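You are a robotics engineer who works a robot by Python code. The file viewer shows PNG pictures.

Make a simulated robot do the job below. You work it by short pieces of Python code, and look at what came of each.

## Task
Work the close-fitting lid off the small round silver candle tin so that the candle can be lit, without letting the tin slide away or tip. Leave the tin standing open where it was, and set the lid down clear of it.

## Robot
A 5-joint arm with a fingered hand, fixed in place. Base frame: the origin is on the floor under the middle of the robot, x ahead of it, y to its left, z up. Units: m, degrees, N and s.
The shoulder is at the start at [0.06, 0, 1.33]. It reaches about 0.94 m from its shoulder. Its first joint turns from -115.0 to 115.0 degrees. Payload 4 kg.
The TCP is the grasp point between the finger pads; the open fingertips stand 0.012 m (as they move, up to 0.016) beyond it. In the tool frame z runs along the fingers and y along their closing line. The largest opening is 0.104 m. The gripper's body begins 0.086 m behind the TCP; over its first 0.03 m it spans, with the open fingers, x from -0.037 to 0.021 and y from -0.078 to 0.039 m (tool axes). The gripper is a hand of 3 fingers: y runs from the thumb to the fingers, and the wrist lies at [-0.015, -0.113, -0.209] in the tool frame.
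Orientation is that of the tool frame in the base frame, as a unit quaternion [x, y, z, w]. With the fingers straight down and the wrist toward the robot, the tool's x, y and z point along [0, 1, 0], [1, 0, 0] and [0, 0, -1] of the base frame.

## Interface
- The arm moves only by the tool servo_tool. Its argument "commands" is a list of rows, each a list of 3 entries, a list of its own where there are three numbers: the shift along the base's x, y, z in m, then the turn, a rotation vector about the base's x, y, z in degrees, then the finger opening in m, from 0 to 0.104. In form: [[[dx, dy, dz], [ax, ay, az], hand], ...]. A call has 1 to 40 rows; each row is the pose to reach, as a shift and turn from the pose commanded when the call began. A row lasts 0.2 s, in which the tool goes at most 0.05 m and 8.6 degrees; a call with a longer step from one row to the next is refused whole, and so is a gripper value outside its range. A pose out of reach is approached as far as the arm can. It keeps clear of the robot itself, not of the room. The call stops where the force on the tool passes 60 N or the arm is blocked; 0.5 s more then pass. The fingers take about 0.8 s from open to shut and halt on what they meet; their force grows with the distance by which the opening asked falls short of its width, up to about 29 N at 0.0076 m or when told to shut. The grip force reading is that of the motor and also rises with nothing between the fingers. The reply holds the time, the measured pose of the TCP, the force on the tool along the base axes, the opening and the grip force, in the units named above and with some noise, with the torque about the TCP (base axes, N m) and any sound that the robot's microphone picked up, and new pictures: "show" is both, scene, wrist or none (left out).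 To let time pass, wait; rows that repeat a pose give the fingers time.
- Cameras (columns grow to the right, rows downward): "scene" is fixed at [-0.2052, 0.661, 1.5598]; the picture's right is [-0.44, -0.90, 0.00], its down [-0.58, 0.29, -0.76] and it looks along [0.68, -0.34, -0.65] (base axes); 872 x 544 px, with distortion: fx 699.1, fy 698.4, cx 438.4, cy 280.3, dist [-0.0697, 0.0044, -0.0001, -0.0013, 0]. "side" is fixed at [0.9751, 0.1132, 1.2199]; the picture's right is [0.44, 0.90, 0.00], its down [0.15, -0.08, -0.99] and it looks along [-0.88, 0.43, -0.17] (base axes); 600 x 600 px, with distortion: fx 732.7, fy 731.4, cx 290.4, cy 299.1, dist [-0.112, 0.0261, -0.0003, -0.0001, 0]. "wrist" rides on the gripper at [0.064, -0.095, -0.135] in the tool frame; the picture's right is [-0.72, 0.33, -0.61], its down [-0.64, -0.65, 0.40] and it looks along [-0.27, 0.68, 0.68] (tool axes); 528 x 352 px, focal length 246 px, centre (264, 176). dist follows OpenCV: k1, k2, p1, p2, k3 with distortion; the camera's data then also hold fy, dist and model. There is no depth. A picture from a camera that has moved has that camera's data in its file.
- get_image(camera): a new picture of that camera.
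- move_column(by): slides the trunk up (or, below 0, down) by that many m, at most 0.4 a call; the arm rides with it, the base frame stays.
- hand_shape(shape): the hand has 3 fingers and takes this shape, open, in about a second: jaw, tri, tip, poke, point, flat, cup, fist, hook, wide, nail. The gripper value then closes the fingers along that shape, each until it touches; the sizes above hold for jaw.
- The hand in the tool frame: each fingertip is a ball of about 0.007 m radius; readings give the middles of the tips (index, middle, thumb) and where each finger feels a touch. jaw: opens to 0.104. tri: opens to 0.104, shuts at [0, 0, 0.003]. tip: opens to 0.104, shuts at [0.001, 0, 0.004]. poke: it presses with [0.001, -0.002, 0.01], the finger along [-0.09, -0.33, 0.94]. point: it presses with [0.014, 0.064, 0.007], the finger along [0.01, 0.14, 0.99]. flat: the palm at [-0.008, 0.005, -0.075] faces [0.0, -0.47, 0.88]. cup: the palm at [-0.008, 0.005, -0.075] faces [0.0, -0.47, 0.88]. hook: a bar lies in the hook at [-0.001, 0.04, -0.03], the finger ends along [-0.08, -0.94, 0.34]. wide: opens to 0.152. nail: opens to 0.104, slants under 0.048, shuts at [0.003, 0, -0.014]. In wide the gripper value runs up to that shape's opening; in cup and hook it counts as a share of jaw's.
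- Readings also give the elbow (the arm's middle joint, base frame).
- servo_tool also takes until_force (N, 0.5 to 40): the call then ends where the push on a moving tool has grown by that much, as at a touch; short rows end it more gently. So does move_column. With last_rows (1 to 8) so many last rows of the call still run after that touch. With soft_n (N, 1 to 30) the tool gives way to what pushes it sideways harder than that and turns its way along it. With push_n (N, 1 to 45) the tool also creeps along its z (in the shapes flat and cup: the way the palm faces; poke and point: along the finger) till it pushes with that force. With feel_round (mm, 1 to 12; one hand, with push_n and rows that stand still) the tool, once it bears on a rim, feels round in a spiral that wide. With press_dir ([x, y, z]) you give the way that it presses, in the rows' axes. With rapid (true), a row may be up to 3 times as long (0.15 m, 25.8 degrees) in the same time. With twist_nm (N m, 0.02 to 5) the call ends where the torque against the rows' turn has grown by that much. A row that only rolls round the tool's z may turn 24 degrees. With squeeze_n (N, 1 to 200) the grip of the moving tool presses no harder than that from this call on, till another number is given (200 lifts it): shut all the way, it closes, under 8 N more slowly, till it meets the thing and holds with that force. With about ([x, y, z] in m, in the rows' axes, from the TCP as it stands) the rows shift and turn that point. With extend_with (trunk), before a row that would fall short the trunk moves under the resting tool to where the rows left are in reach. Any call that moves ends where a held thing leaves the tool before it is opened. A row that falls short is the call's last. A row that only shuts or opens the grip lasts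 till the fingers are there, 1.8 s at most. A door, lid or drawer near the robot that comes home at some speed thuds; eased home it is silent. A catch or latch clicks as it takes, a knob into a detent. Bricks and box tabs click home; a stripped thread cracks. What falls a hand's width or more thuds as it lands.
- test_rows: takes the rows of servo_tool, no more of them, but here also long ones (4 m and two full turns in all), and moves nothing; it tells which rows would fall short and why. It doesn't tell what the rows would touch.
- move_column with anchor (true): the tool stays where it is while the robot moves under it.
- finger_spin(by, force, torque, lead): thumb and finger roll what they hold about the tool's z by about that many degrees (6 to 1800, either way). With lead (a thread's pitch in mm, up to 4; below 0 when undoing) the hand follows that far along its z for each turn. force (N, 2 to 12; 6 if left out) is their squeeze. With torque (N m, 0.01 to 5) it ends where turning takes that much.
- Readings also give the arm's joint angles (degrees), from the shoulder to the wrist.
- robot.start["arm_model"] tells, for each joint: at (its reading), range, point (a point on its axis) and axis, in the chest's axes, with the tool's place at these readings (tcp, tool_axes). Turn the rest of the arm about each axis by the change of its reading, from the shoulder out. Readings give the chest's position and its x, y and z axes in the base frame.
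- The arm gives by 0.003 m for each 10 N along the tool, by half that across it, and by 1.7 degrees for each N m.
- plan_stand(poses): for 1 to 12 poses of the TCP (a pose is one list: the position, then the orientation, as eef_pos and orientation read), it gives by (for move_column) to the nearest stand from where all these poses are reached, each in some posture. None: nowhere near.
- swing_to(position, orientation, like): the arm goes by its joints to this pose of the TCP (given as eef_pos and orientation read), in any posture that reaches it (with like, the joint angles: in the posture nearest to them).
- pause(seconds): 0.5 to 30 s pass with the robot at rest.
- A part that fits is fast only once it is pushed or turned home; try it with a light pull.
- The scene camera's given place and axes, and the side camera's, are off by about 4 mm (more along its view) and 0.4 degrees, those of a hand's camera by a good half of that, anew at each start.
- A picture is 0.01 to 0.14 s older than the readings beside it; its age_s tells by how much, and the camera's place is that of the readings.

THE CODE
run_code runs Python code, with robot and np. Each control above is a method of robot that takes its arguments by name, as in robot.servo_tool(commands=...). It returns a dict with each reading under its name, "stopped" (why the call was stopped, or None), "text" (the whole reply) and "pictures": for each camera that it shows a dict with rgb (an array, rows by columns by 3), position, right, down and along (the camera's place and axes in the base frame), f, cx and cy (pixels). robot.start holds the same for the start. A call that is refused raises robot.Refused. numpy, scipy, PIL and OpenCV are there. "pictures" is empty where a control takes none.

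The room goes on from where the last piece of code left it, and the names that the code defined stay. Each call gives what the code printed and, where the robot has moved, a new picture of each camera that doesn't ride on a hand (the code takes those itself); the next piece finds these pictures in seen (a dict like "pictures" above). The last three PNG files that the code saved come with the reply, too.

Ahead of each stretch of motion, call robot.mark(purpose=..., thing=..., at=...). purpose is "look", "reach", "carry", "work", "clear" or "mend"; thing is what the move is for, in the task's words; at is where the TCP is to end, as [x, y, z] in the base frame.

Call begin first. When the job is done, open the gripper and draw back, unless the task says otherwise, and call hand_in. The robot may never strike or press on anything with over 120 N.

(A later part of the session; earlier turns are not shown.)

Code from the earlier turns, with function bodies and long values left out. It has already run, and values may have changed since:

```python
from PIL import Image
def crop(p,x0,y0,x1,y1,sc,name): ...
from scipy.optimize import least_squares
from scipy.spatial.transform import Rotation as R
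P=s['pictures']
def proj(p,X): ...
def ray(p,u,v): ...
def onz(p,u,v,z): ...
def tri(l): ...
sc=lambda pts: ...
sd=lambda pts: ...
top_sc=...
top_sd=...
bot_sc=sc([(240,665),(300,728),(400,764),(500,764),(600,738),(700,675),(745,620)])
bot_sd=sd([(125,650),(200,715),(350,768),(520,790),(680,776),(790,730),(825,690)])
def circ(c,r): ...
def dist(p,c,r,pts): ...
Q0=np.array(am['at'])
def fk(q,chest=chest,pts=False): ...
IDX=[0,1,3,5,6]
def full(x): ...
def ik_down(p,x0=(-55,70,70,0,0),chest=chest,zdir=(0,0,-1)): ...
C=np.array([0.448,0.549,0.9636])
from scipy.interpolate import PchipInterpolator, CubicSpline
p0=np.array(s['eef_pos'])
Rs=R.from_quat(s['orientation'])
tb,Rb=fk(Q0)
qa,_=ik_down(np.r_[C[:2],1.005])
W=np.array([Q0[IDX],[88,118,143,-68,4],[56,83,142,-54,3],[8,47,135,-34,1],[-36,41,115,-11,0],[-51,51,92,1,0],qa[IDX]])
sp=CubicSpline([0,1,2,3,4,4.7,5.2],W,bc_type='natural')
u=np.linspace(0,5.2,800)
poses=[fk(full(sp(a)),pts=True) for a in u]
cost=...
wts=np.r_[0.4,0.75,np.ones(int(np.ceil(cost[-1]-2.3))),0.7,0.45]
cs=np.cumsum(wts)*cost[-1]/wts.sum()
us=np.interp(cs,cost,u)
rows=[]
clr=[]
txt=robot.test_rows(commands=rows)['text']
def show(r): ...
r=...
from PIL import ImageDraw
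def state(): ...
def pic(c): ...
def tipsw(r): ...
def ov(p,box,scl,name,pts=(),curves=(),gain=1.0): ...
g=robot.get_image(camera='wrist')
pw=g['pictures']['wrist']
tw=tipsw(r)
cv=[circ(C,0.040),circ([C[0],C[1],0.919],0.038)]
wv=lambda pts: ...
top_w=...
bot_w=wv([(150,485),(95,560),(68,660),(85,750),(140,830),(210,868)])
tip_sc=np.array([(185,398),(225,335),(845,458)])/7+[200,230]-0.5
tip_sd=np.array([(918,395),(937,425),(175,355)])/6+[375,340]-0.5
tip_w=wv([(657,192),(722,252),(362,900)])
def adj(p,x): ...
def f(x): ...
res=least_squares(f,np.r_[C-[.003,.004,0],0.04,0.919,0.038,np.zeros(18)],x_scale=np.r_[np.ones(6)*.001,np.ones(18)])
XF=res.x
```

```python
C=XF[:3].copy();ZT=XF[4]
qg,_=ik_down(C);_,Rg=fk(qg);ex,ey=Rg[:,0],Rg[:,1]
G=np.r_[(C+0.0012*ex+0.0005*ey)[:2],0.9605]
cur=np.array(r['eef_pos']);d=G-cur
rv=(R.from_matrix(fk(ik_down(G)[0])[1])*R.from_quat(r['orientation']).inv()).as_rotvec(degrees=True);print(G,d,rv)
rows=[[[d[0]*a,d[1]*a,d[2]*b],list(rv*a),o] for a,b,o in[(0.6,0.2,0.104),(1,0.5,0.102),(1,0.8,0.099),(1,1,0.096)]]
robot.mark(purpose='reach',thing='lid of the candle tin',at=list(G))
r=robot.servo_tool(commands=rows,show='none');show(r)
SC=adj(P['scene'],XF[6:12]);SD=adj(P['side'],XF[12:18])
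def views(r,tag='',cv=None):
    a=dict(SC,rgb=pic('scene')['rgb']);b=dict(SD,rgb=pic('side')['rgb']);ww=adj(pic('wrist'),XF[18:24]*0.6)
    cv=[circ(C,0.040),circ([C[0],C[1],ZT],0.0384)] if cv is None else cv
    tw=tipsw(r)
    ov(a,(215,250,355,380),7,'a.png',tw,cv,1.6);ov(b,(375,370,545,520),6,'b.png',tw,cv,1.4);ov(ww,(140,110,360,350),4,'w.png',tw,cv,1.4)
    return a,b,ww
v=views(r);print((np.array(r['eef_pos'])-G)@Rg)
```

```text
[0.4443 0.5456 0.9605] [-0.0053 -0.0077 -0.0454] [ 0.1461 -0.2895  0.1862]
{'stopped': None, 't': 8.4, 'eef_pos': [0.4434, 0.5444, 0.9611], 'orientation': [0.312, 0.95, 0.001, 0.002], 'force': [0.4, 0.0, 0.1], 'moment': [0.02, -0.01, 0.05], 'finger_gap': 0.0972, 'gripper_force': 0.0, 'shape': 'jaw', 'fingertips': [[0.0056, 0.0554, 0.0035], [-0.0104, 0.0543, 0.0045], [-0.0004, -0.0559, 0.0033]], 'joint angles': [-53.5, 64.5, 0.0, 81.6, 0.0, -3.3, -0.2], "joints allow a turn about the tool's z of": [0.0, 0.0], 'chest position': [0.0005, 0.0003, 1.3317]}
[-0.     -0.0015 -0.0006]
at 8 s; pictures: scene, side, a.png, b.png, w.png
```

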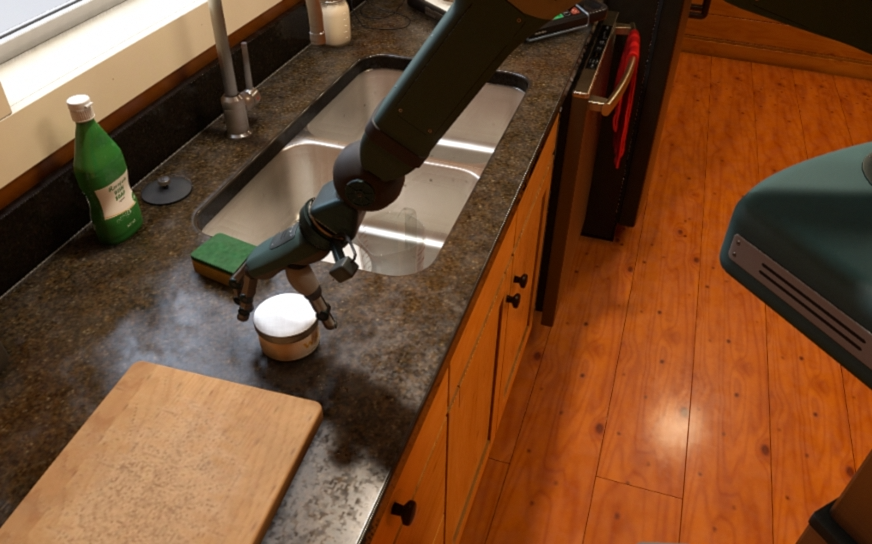

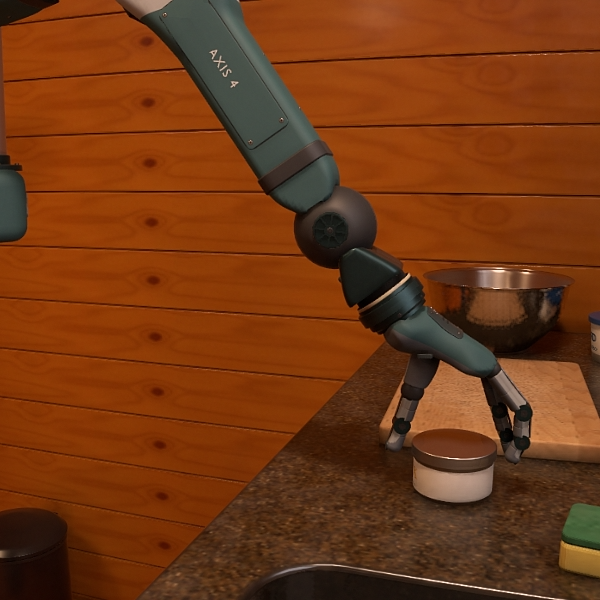

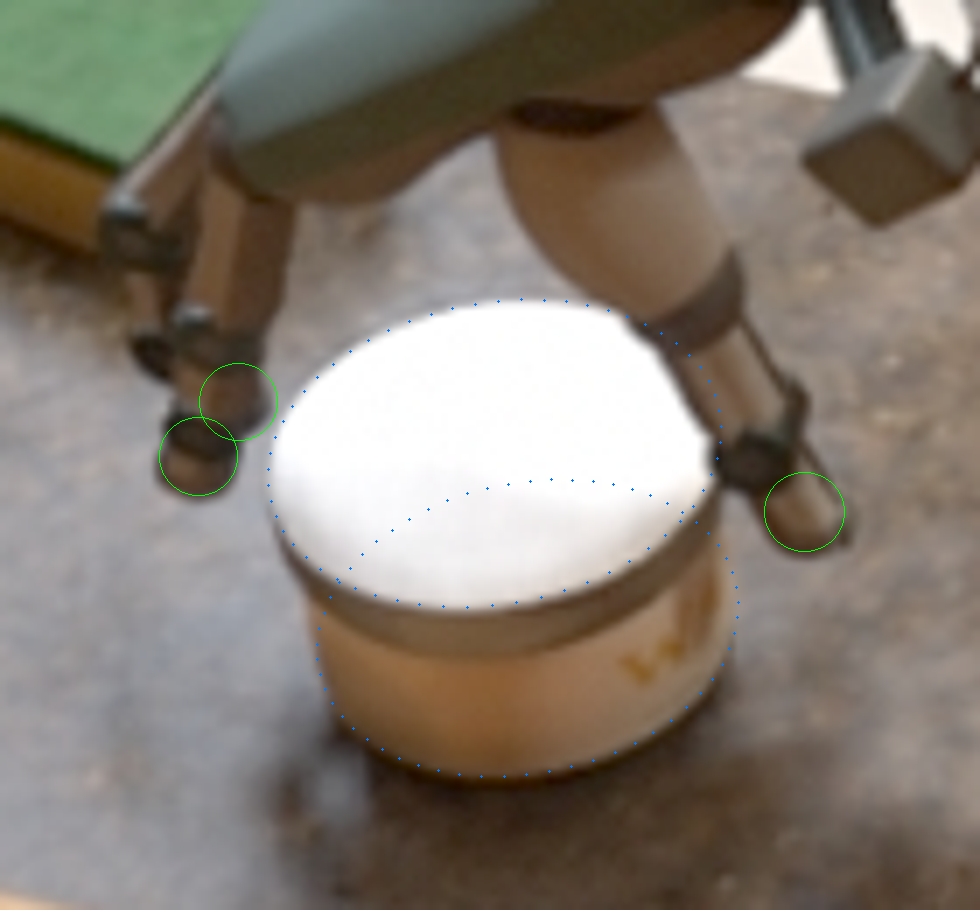

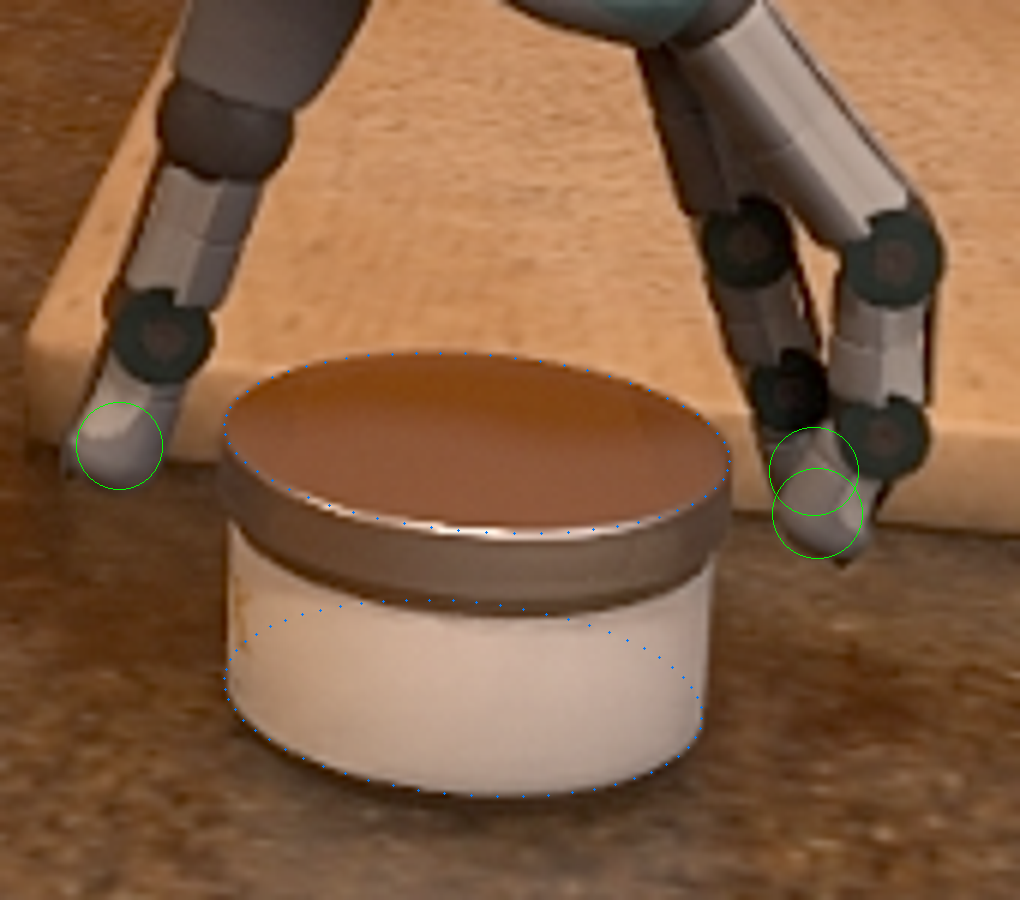

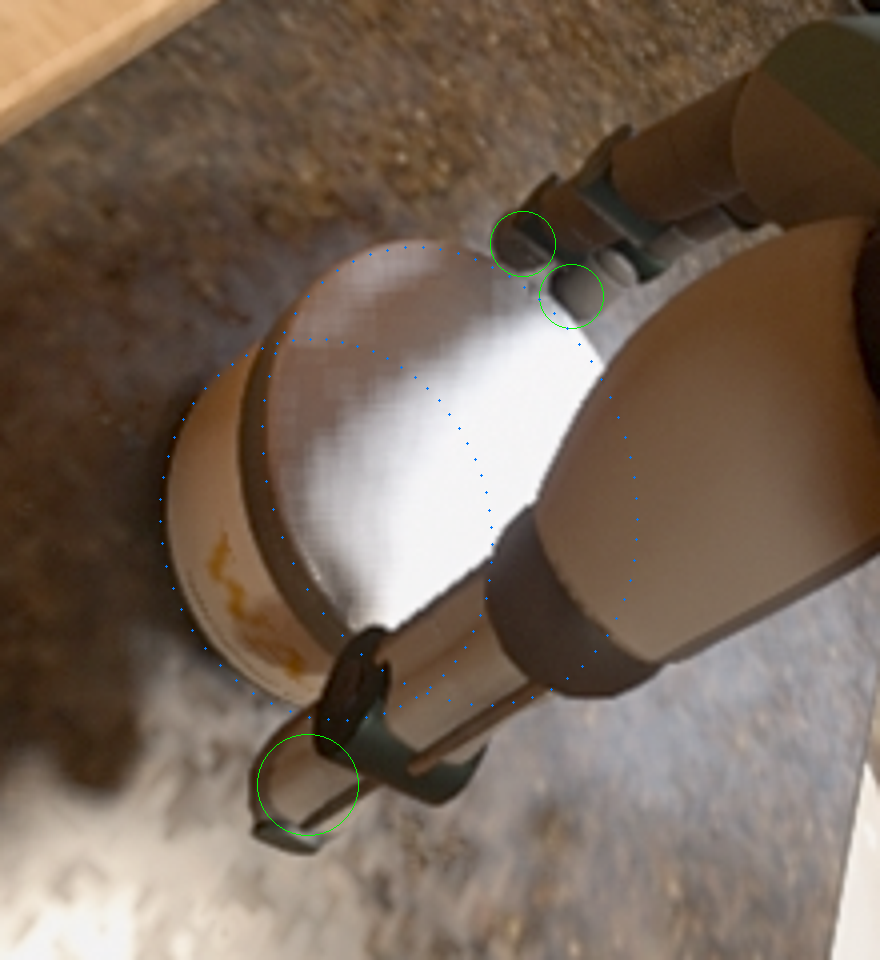

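```python
d=0.0013*ey
robot.mark(purpose='reach',thing='lid of the candle tin',at=list(np.array(r['eef_pos'])+d))
r=robot.servo_tool(commands=[[list(d),[0,0,0],0.088],[list(d),[0,0,0],0.0],[list(d),[0,0,0],0.0]],squeeze_n=10,show='none');show(r)
v=views(r)
```

```text
{'stopped': None, 't': 9.9, 'eef_pos': [0.4445, 0.5437, 0.9603], 'orientation': [0.312, 0.95, 0.001, 0.002], 'force': [-1.1, -0.6, 0.3], 'mean force': [0.17, -0.1, 0.3], 'moment': [-0.01, -0.01, 0.02], 'finger_gap': 0.0794, 'gripper_force': 10.1, 'shape': 'jaw', 'fingertips': [[0.0054, 0.0469, 0.0046], [-0.0111, 0.0465, 0.004], [0.0003, -0.0446, 0.0035]], 'touch': [[0.0054, 0.0427, 0.0041], [-0.0098, 0.0408, 0.0042], [-0.0013, -0.0399, 0.0028]], 'joint angles': [-53.5, 64.5, 0.0, 81.6, 0.0, -3.3, -0.2], "joints allow a turn about the tool's z of": [0.0, 0.0], 'chest position': [0.0005, 0.0003, 1.3317]}
at 10 s; pictures: scene, side, a.png, b.png, w.png
```

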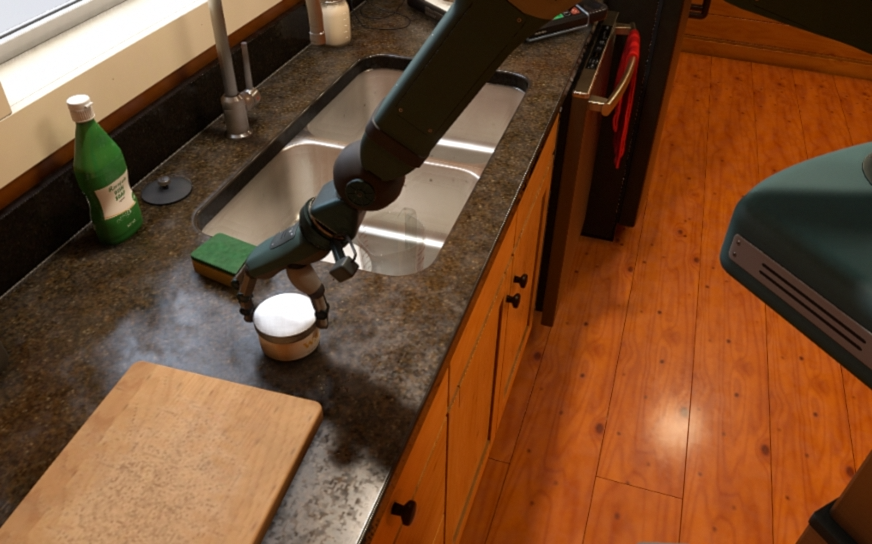

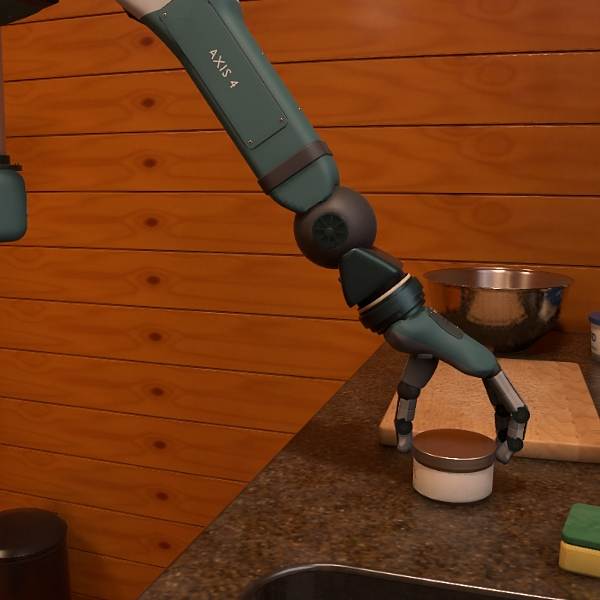

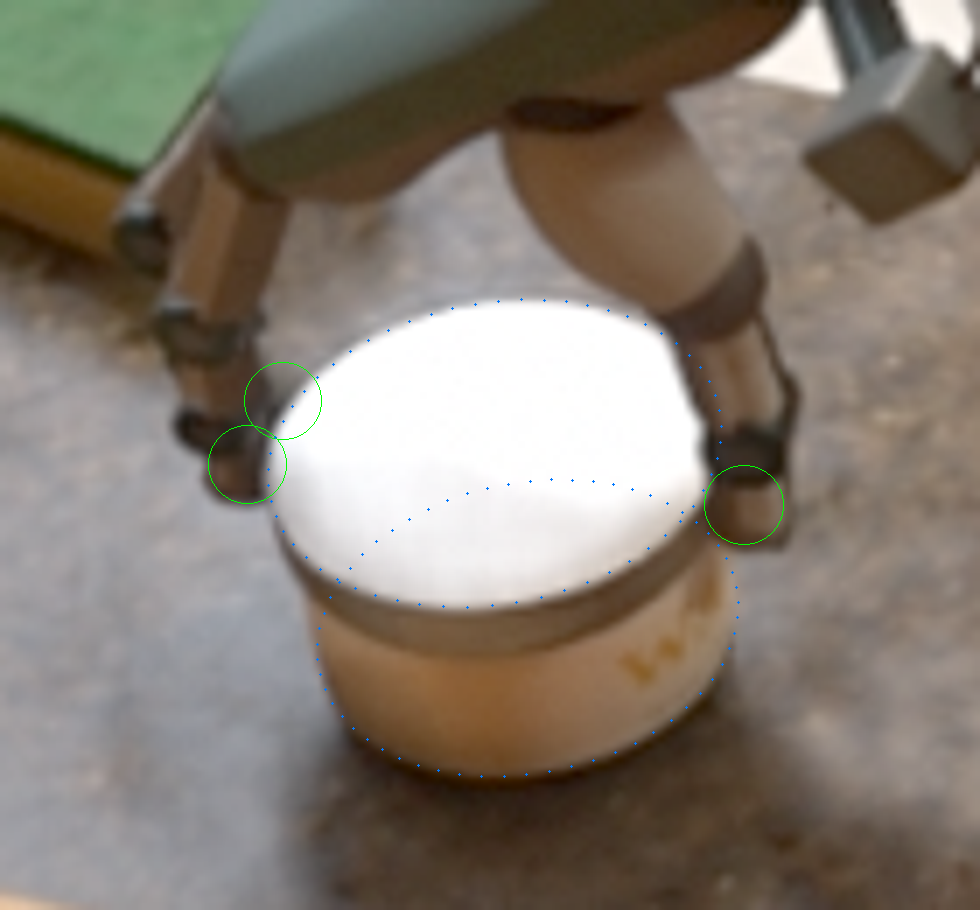

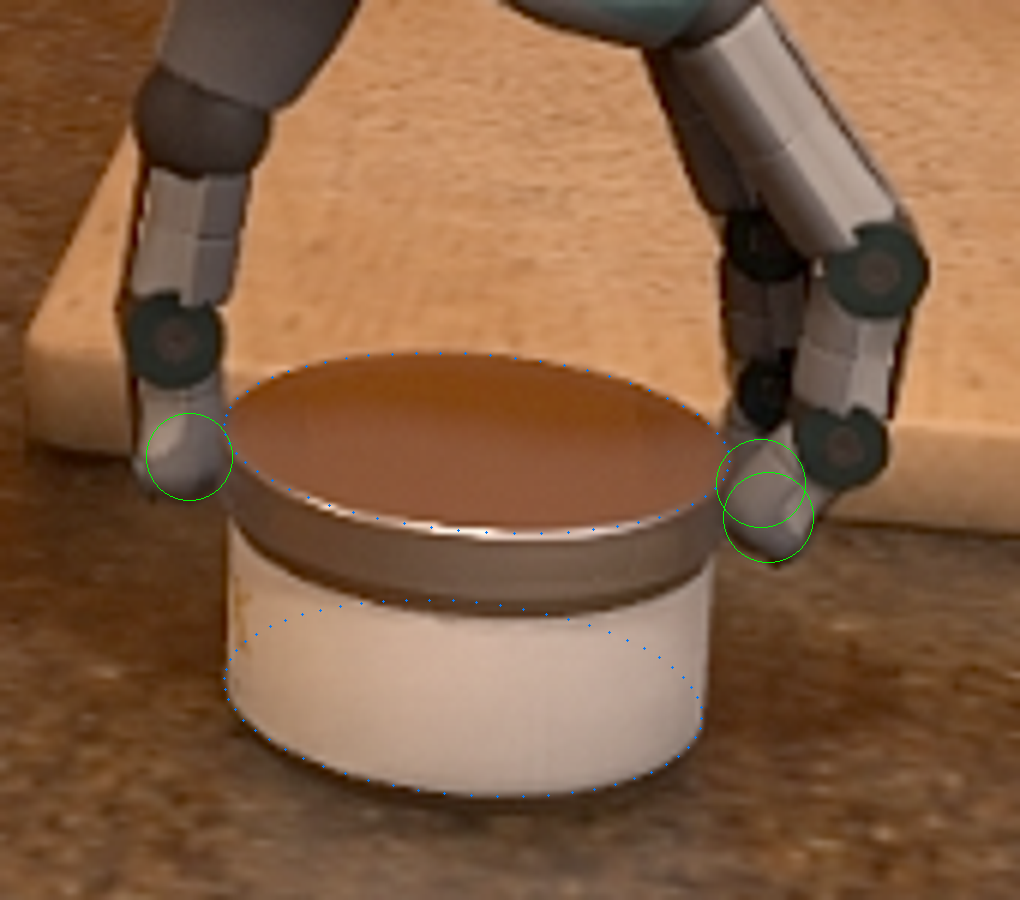

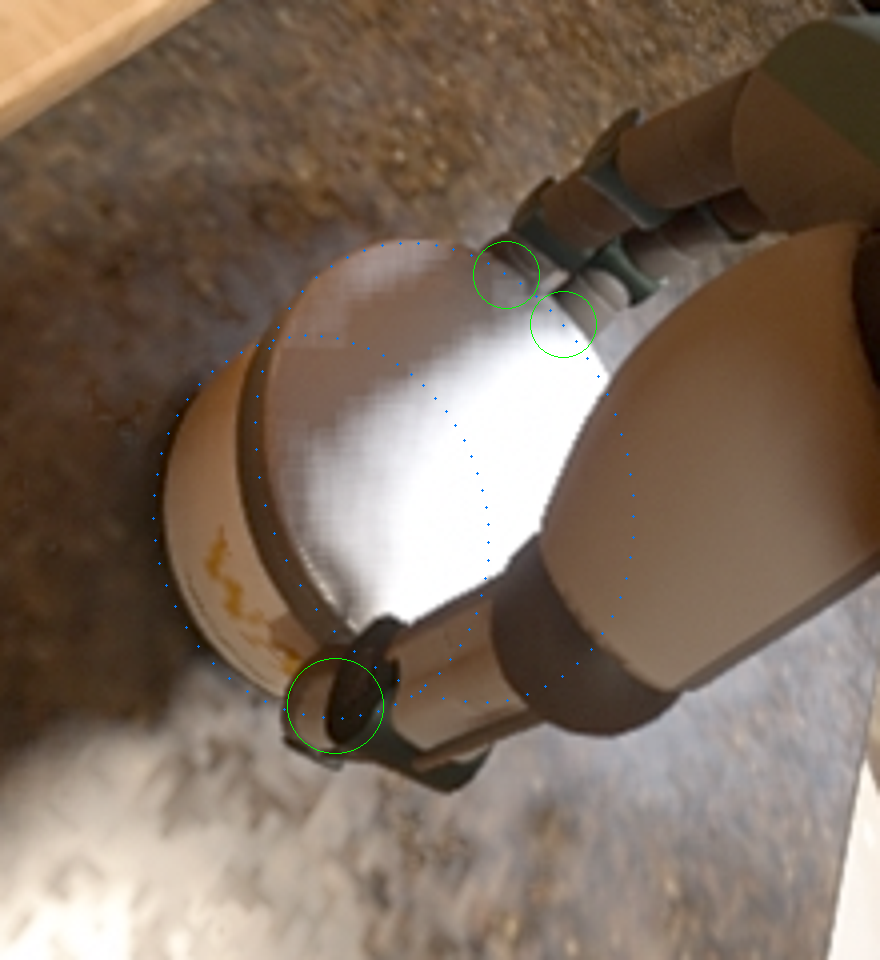

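```python
G0=np.array(r['eef_pos'])
robot.mark(purpose='work',thing='lid of the candle tin',at=list(G0+[0,0,0.005]))
rows=[[[0,0,z],[0,0,0],0.0] for z in(0.001,0.002,0.003,0.004,0.005,0.005,0.005,0.005)]
r=robot.servo_tool(commands=rows,show='none');show(r);print(r['text'])
v=views(r)
```

```text
{'stopped': None, 't': 12.0, 'eef_pos': [0.445, 0.5441, 0.9652], 'orientation': [0.312, 0.95, 0.001, 0.003], 'force': [0.2, 0.3, -1.6], 'mean force': [-0.24, -0.04, -1.45], 'moment': [0.03, 0.02, -0.01], 'finger_gap': 0.0782, 'gripper_force': 9.9, 'shape': 'jaw', 'fingertips': [[0.0054, 0.0469, 0.0046], [-0.0111, 0.0465, 0.004], [0.0003, -0.0446, 0.0035]], 'touch': [[0.004, 0.0418, 0.0039], [-0.0097, 0.0415, 0.0042], [-0.0003, -0.04, 0.0027]], 'joint angles': [-53.4, 64.0, 0.0, 81.7, 0.0, -2.9, -0.3], "joints allow a turn about the tool's z of": [0.0, 0.0], 'chest position': [0.0006, 0.0005, 1.3317]}
t: 12.0
eef_pos: [0.445, 0.5441, 0.9652]
orientation: [0.312, 0.95, 0.001, 0.003]
force: [0.2, 0.3, -1.6]
mean force: [-0.24, -0.04, -1.45]
moment: [0.03, 0.02, -0.01]
finger_gap: 0.0782
gripper_force: 9.9
shape: jaw
fingertips: [[0.0054, 0.0469, 0.0046], [-0.0111, 0.0465, 0.004], [0.0003, -0.0446, 0.0035]]
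touch: [[0.004, 0.0418, 0.0039], [-0.0097, 0.0415, 0.0042], [-0.0003, -0.04, 0.0027]]
joint angles: [-53.4, 64.0, 0.0, 81.7, 0.0, -2.9, -0.3]
elbow: [0.2534, 0.2608, 1.4479]
joints allow a turn about the tool's z of: [0.0, 0.0]
trunk travel left (down, up): [-0.843, 0.147]
chest position: [0.0006, 0.0005, 1.3317]
chest axes: [[1.0, 0.0, -0.0001], [0.0, 1.0, -0.0004], [0.0001, 0.0004, 1.0]]
at 12 s; pictures: scene, side, a.png, b.png, w.png
```

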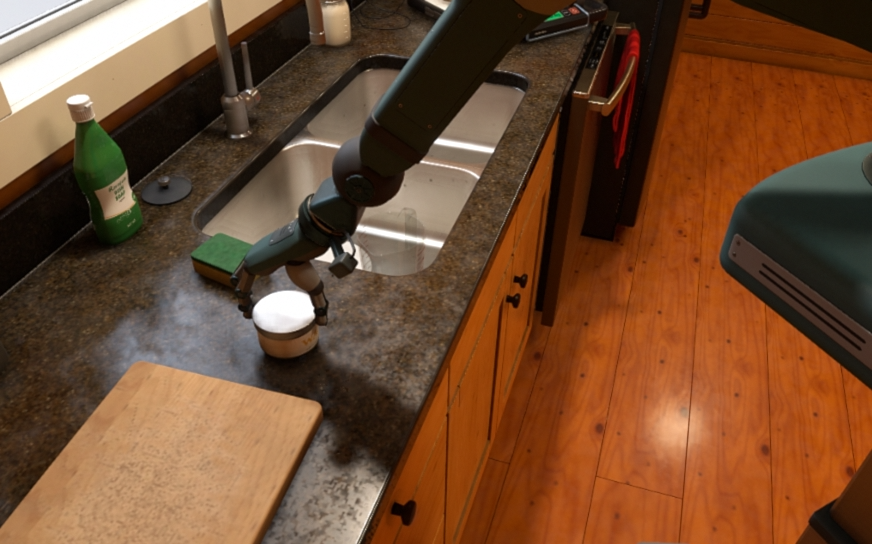

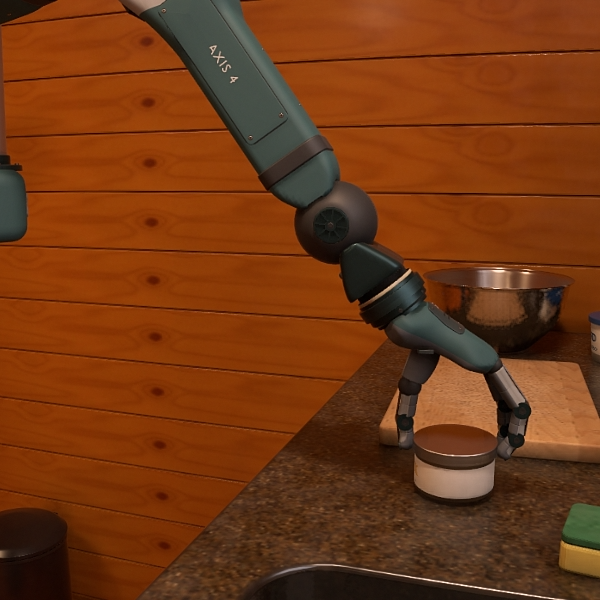

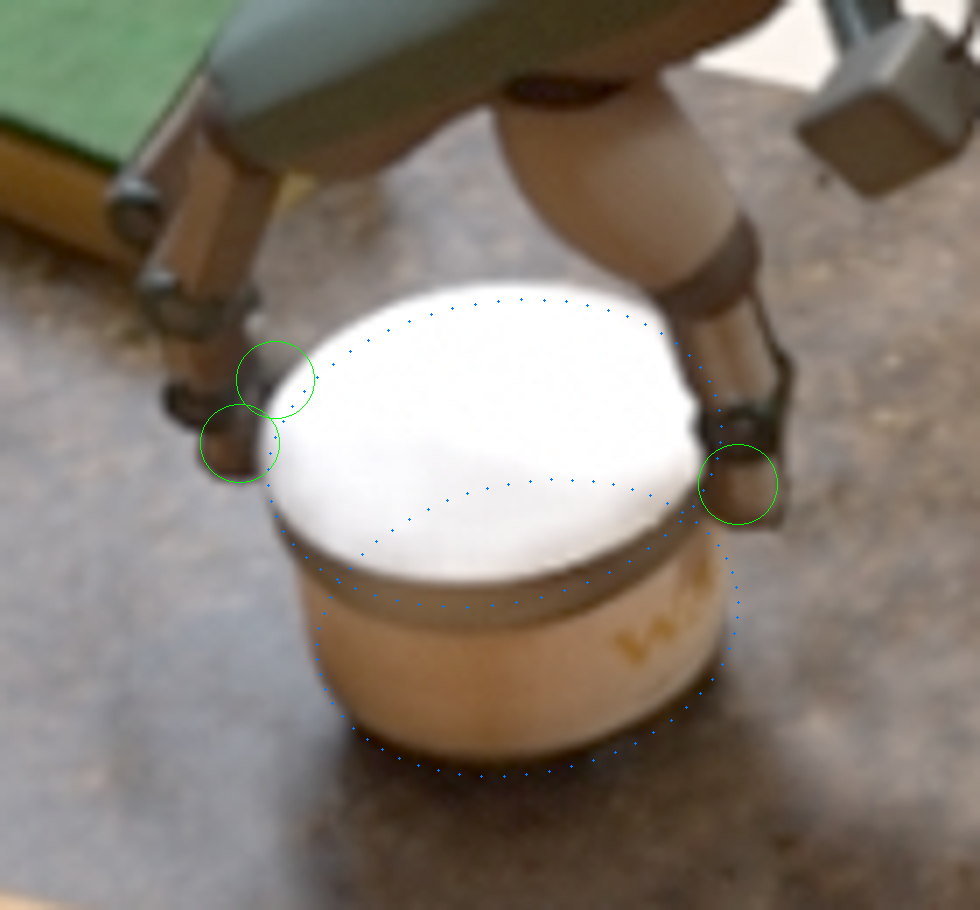

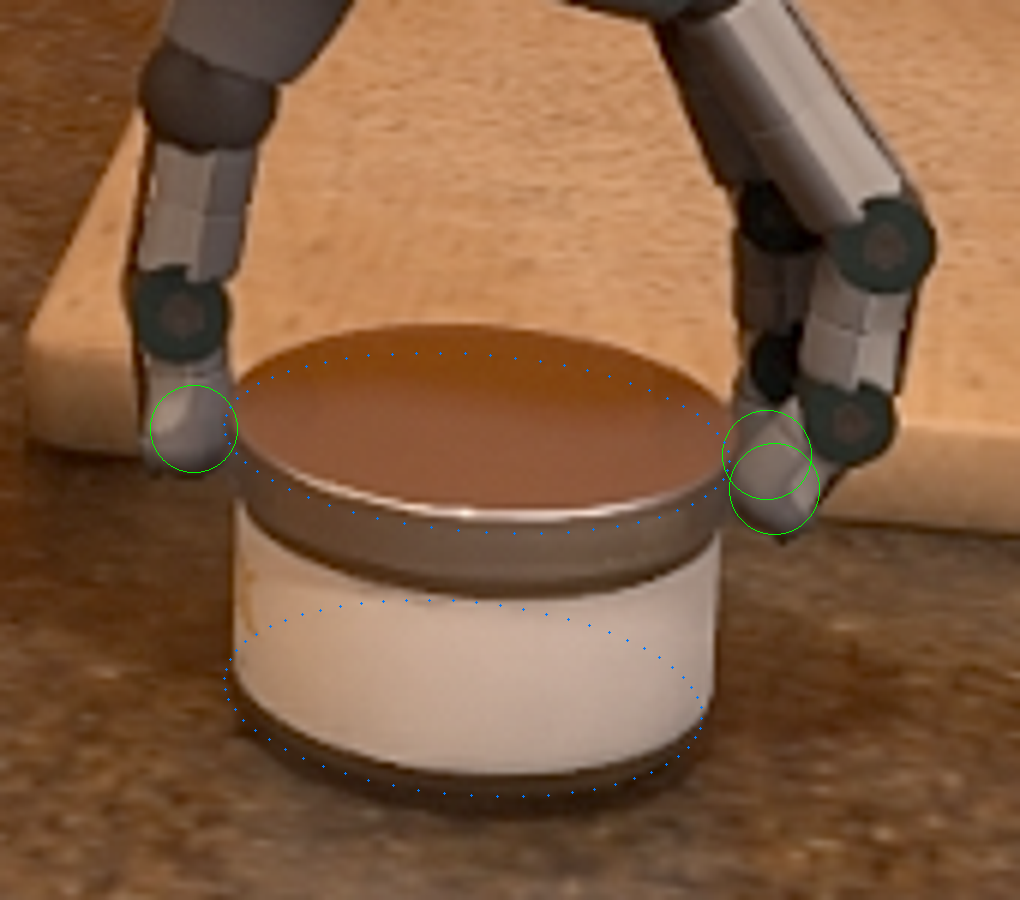

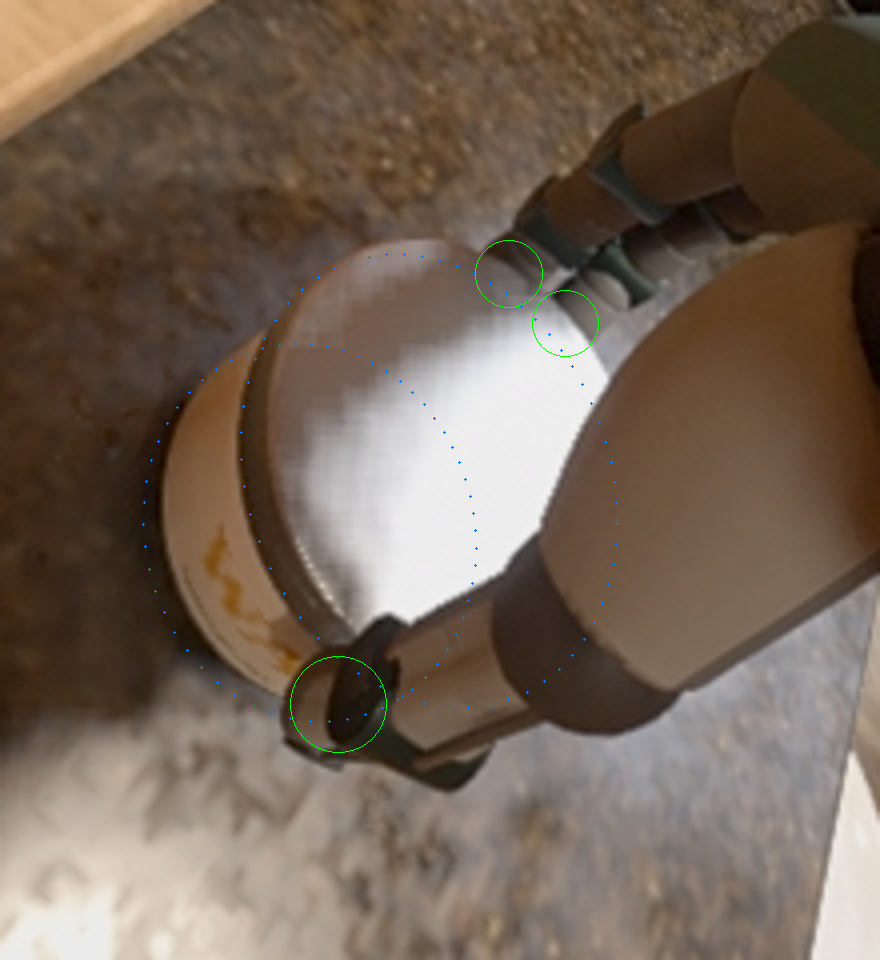

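```python
v0=v
r=robot.pause(seconds=2);show(r)
v=views(r)
def prof(p,x0,x1,y0,y1):return p['rgb'][y0:y1,x0:x1].astype(float).mean((1,2))
for p in(P['side'],v0[1],v[1]): print(prof(p,455,465,450,508).round(0).astype(int))
```

```text
{'stopped': None, 't': 14.0, 'eef_pos': [0.445, 0.5441, 0.9651], 'orientation': [0.312, 0.95, 0.001, 0.003], 'force': [0.1, -0.8, -0.9], 'mean force': [-0.01, 0.09, -1.37], 'moment': [0.01, 0.0, -0.02], 'finger_gap': 0.0782, 'gripper_force': 10.0, 'shape': 'jaw', 'fingertips': [[0.0054, 0.0469, 0.0046], [-0.0111, 0.0465, 0.004], [0.0003, -0.0446, 0.0035]], 'touch': [[0.0037, 0.0423, 0.0042], [-0.0104, 0.04, 0.0036], [-0.0005, -0.0402, 0.0024]], 'joint angles': [-53.4, 64.0, 0.0, 81.7, 0.0, -2.9, -0.3], 'chest position': [0.0006, 0.0005, 1.3317]}
[ 69  69  69  68  69  69  67  57 164 175  53  62  67  65  63  62  60  65  66  59  39  39  35 120 142 148 157 157 157 157 157 156 155 154 152 151 150
 148 146 146 145 143 142 140 140 139 135 131 129 126 117 109  62  19  21  20  28  33]
[ 69  69  69  69  60 166 122  51  57  60  58  56  55  55  59  59  48  35  32  39 120 135 143 148 152 154 154 154 154 152 152 151 150 148 146 146 144
 142 142 140 139 137 137 135 133 131 127 117 108  24  21  24  18  14  15  14  19  34]
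[ 69  69  70  69  59 164 131  50  56  60  58  56  55  55  57  58  49  35  32  38 114 134 141 148 152 154 154 154 154 152 152 151 150 148 147 146 144
 143 142 141 140 138 137 135 133 131 127 117 111  25  21  24  19  14  15  14  19  33]
at 14 s; pictures: scene, side, a.png, b.png, w.png
```

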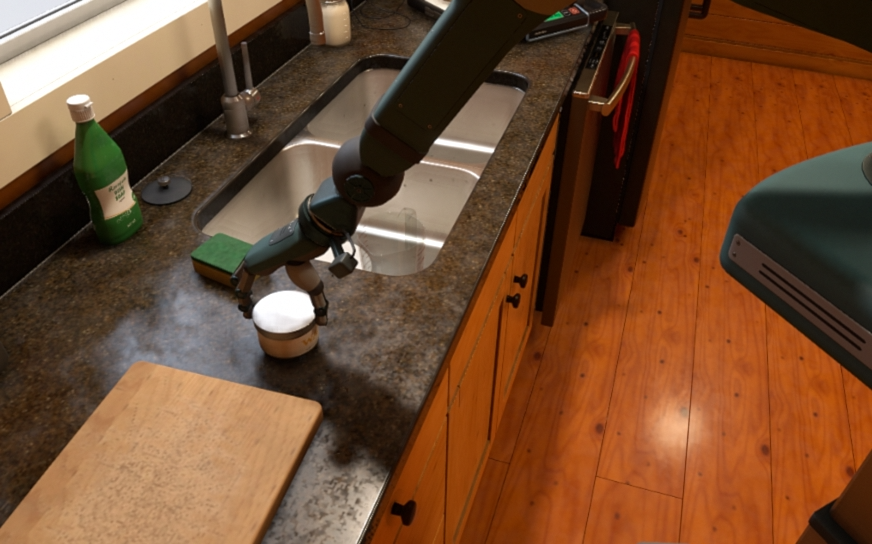

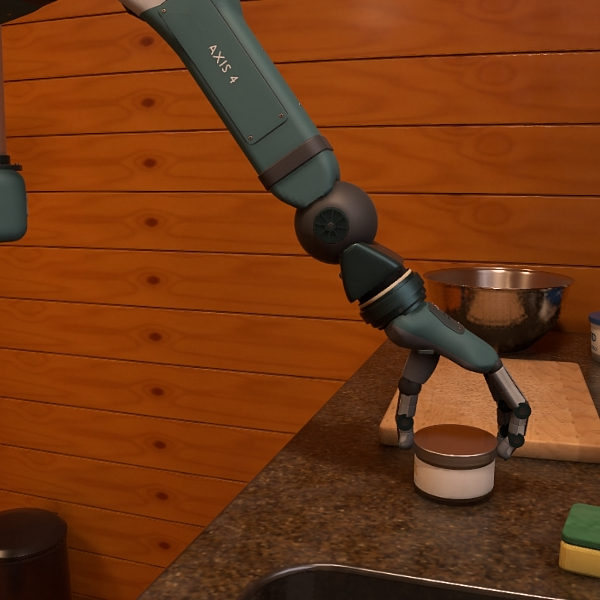

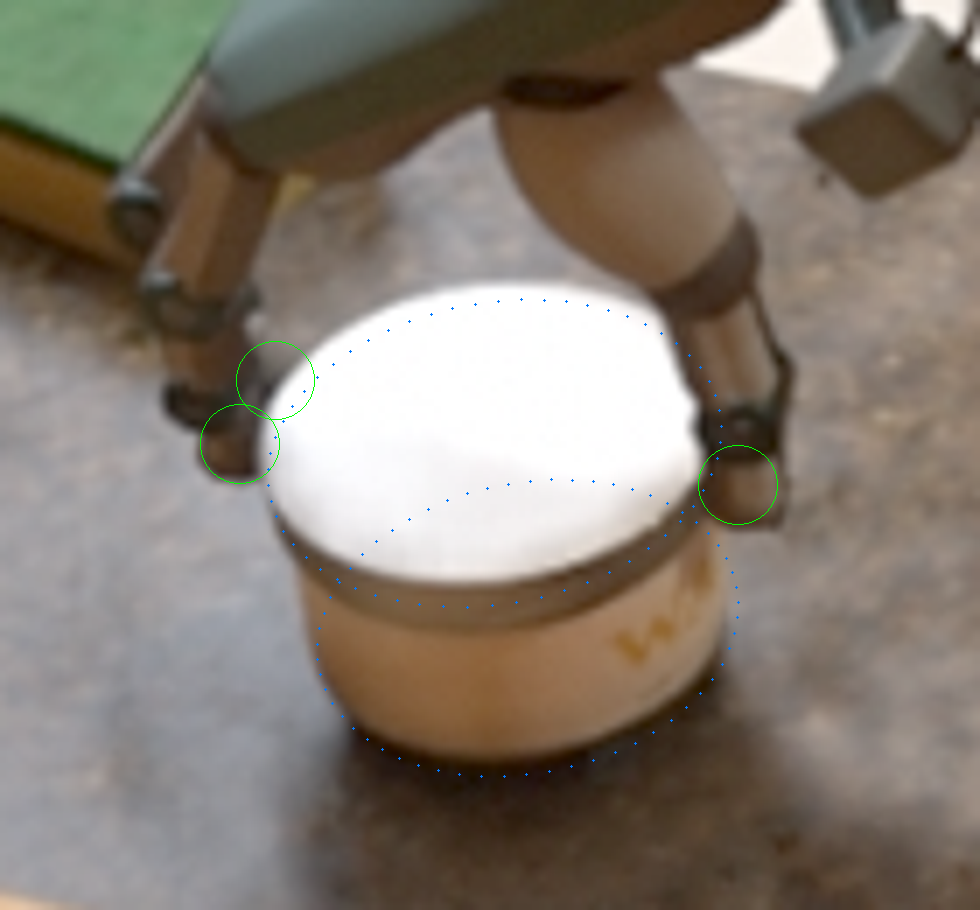

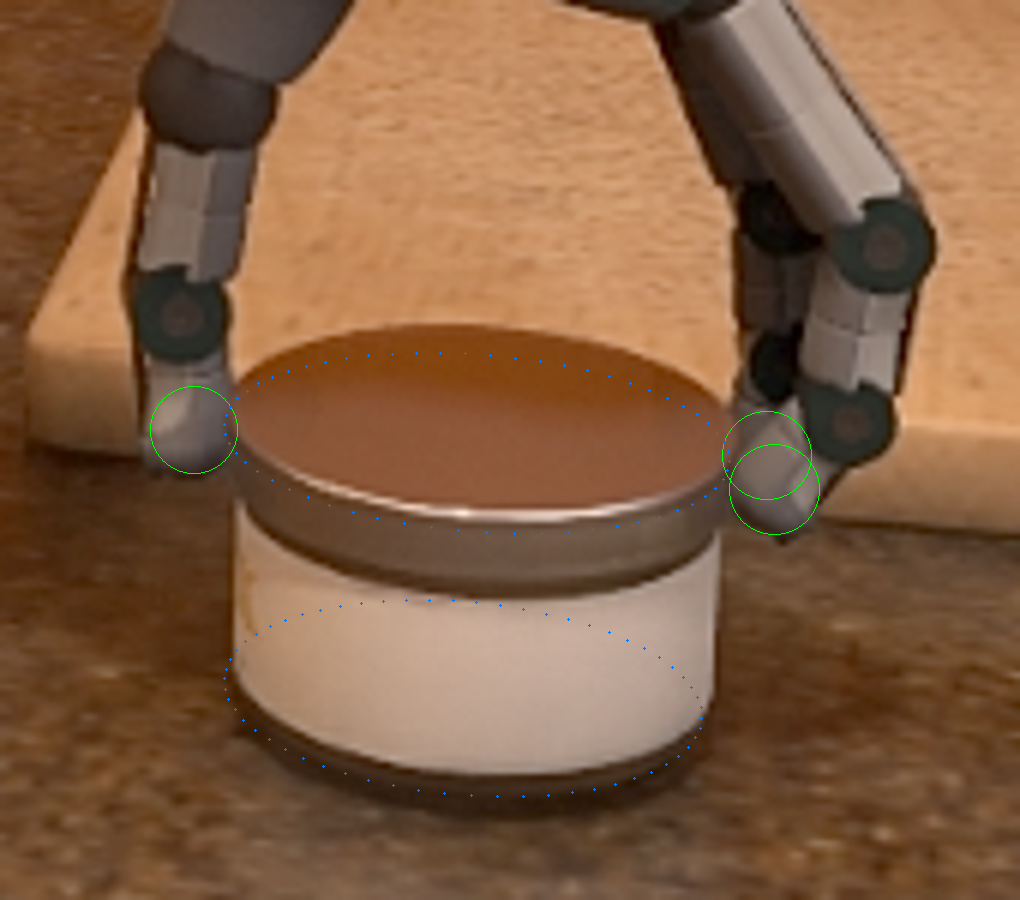

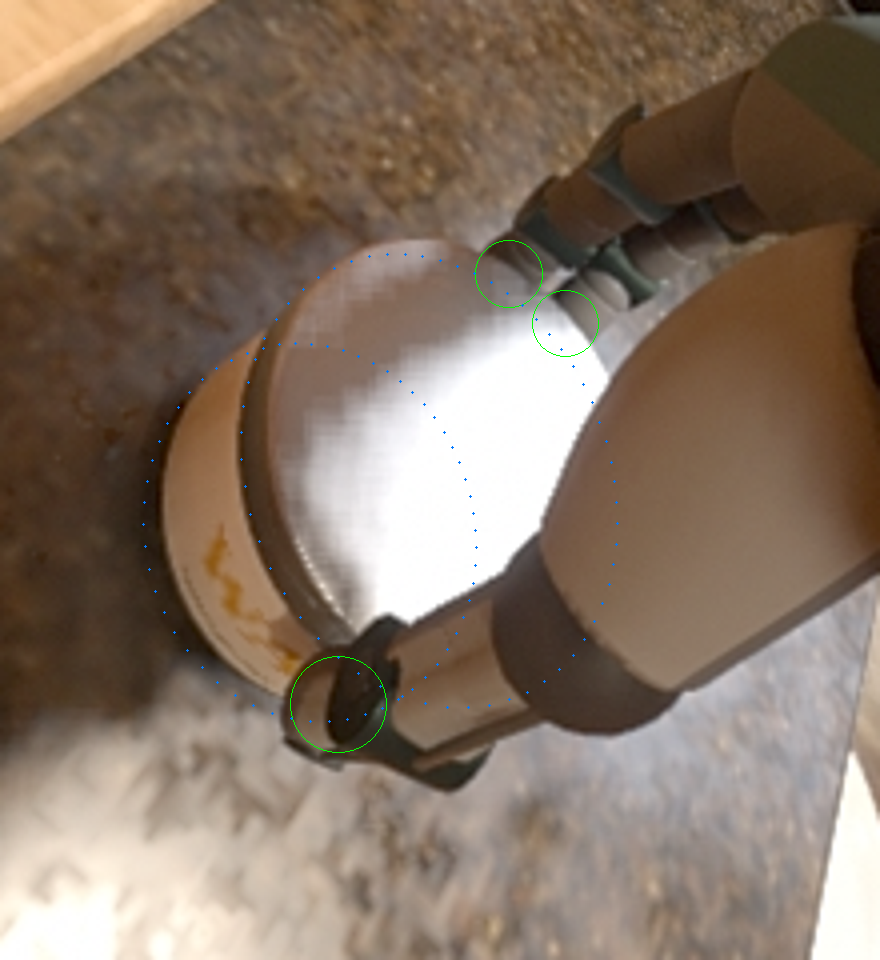

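```python
cmd=np.array([0.0,0.005,0.0])   # TCP along ey, up, tilt (deg, + lifts the thumb side), from the first grip
UP=np.array([0,0,1.])
def go(path,hand=0.0,**kw):
    global cmd,r
    rows=[[list((p[0]-cmd[0])*ey+(p[1]-cmd[1])*UP),list(ex*(p[2]-cmd[2])),hand] for p in path]
    r=robot.servo_tool(commands=rows,show='none',**kw)
    cmd=np.array(path[-1],float);rep(r);return r
def rep(r):
    d=np.array(r['eef_pos'])-G0;F=np.array(r.get('mean force',r['force']));M=np.array(r['moment'])
    Rm=R.from_quat(r['orientation']).as_matrix()
    print('t',r['t'],'stop',r['stopped'],'| x,y,z mm',(1000*np.array([d@ex,d@ey,d[2]])).round(1),'tilt',round(-np.degrees(np.arcsin(Rm[2,1])),1),'| F',np.array([F@ex,F@ey,F[2]]).round(1),'M',np.array([M@ex,M@ey,M[2]]).round(2),'gap',r['finger_gap'],'grip',r['gripper_force'])
    print('   tips',r['fingertips'],'touch',r.get('touch'),{k:v for k,v in r.items() if 'sound' in k or 'hear' in k})
def rock(th,y0,z0,piv):
    a=np.radians(th);return [y0+piv*(1-np.cos(a)),z0+piv*np.sin(a),th]
robot.mark(purpose='work',thing='lid of the candle tin',at=list(G0))
go([[0,0.002,0],[0,0,0],[0,-0.0015,0],[0,-0.003,0],[0,-0.003,0]],squeeze_n=22)
if r['stopped'] is None and r['force'][2]<20:
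    go([rock(t,0,-0.003,0.039) for t in(1,2,3,4,5,5)])
print(r['text'])
v=views(r)
```

```text
t 15.1 stop None | x,y,z mm [-1.3  1.6 -1. ] tilt -0.3 | F [0.8 0.  3.3] M [ 0.03  0.   -0.03] gap 0.075 grip 21.9
   tips [[0.0058, 0.0449, 0.004], [-0.0113, 0.0449, 0.0037], [0.0003, -0.0446, 0.0035]] touch [[0.0046, 0.0411, 0.0035], [-0.01, 0.0418, 0.0041], [-0.0009, -0.0406, 0.0024]] {}
t 16.4 stop None | x,y,z mm [-1.5  1.6  2.5] tilt 4.5 | F [0.8 2.1 3. ] M [-0.21 -0.    0.03] gap 0.0741 grip 22.3
   tips [[0.0058, 0.0458, 0.0037], [-0.0113, 0.0449, 0.0037], [0.0003, -0.0446, 0.0035]] touch [[0.0052, 0.0421, 0.0039], [-0.0102, 0.0412, 0.0036], [-0.0017, -0.0406, 0.0029]] {}
t: 16.4
eef_pos: [0.4467, 0.5441, 0.9628]
orientation: [0.312, 0.949, -0.038, -0.011]
force: [0.6, 2.2, 3.0]
moment: [0.17, -0.13, 0.03]
finger_gap: 0.0741
gripper_force: 22.3
shape: jaw
fingertips: [[0.0058, 0.0458, 0.0037], [-0.0113, 0.0449, 0.0037], [0.0003, -0.0446, 0.0035]]
touch: [[0.0052, 0.0421, 0.0039], [-0.0102, 0.0412, 0.0036], [-0.0017, -0.0406, 0.0029]]
joint angles: [-53.4, 65.4, 0.0, 77.0, 0.0, 4.9, -0.3]
elbow: [0.2524, 0.26, 1.4365]
joints allow a turn about the tool's z of: [0.0, 0.0]
trunk travel left (down, up): [-0.843, 0.147]
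chest position: [0.0006, 0.0005, 1.3317]
chest axes: [[1.0, 0.0001, 0.0], [-0.0001, 1.0, -0.0004], [0.0, 0.0004, 1.0]]
at 16 s; pictures: scene, side, a.png, b.png, w.png
```

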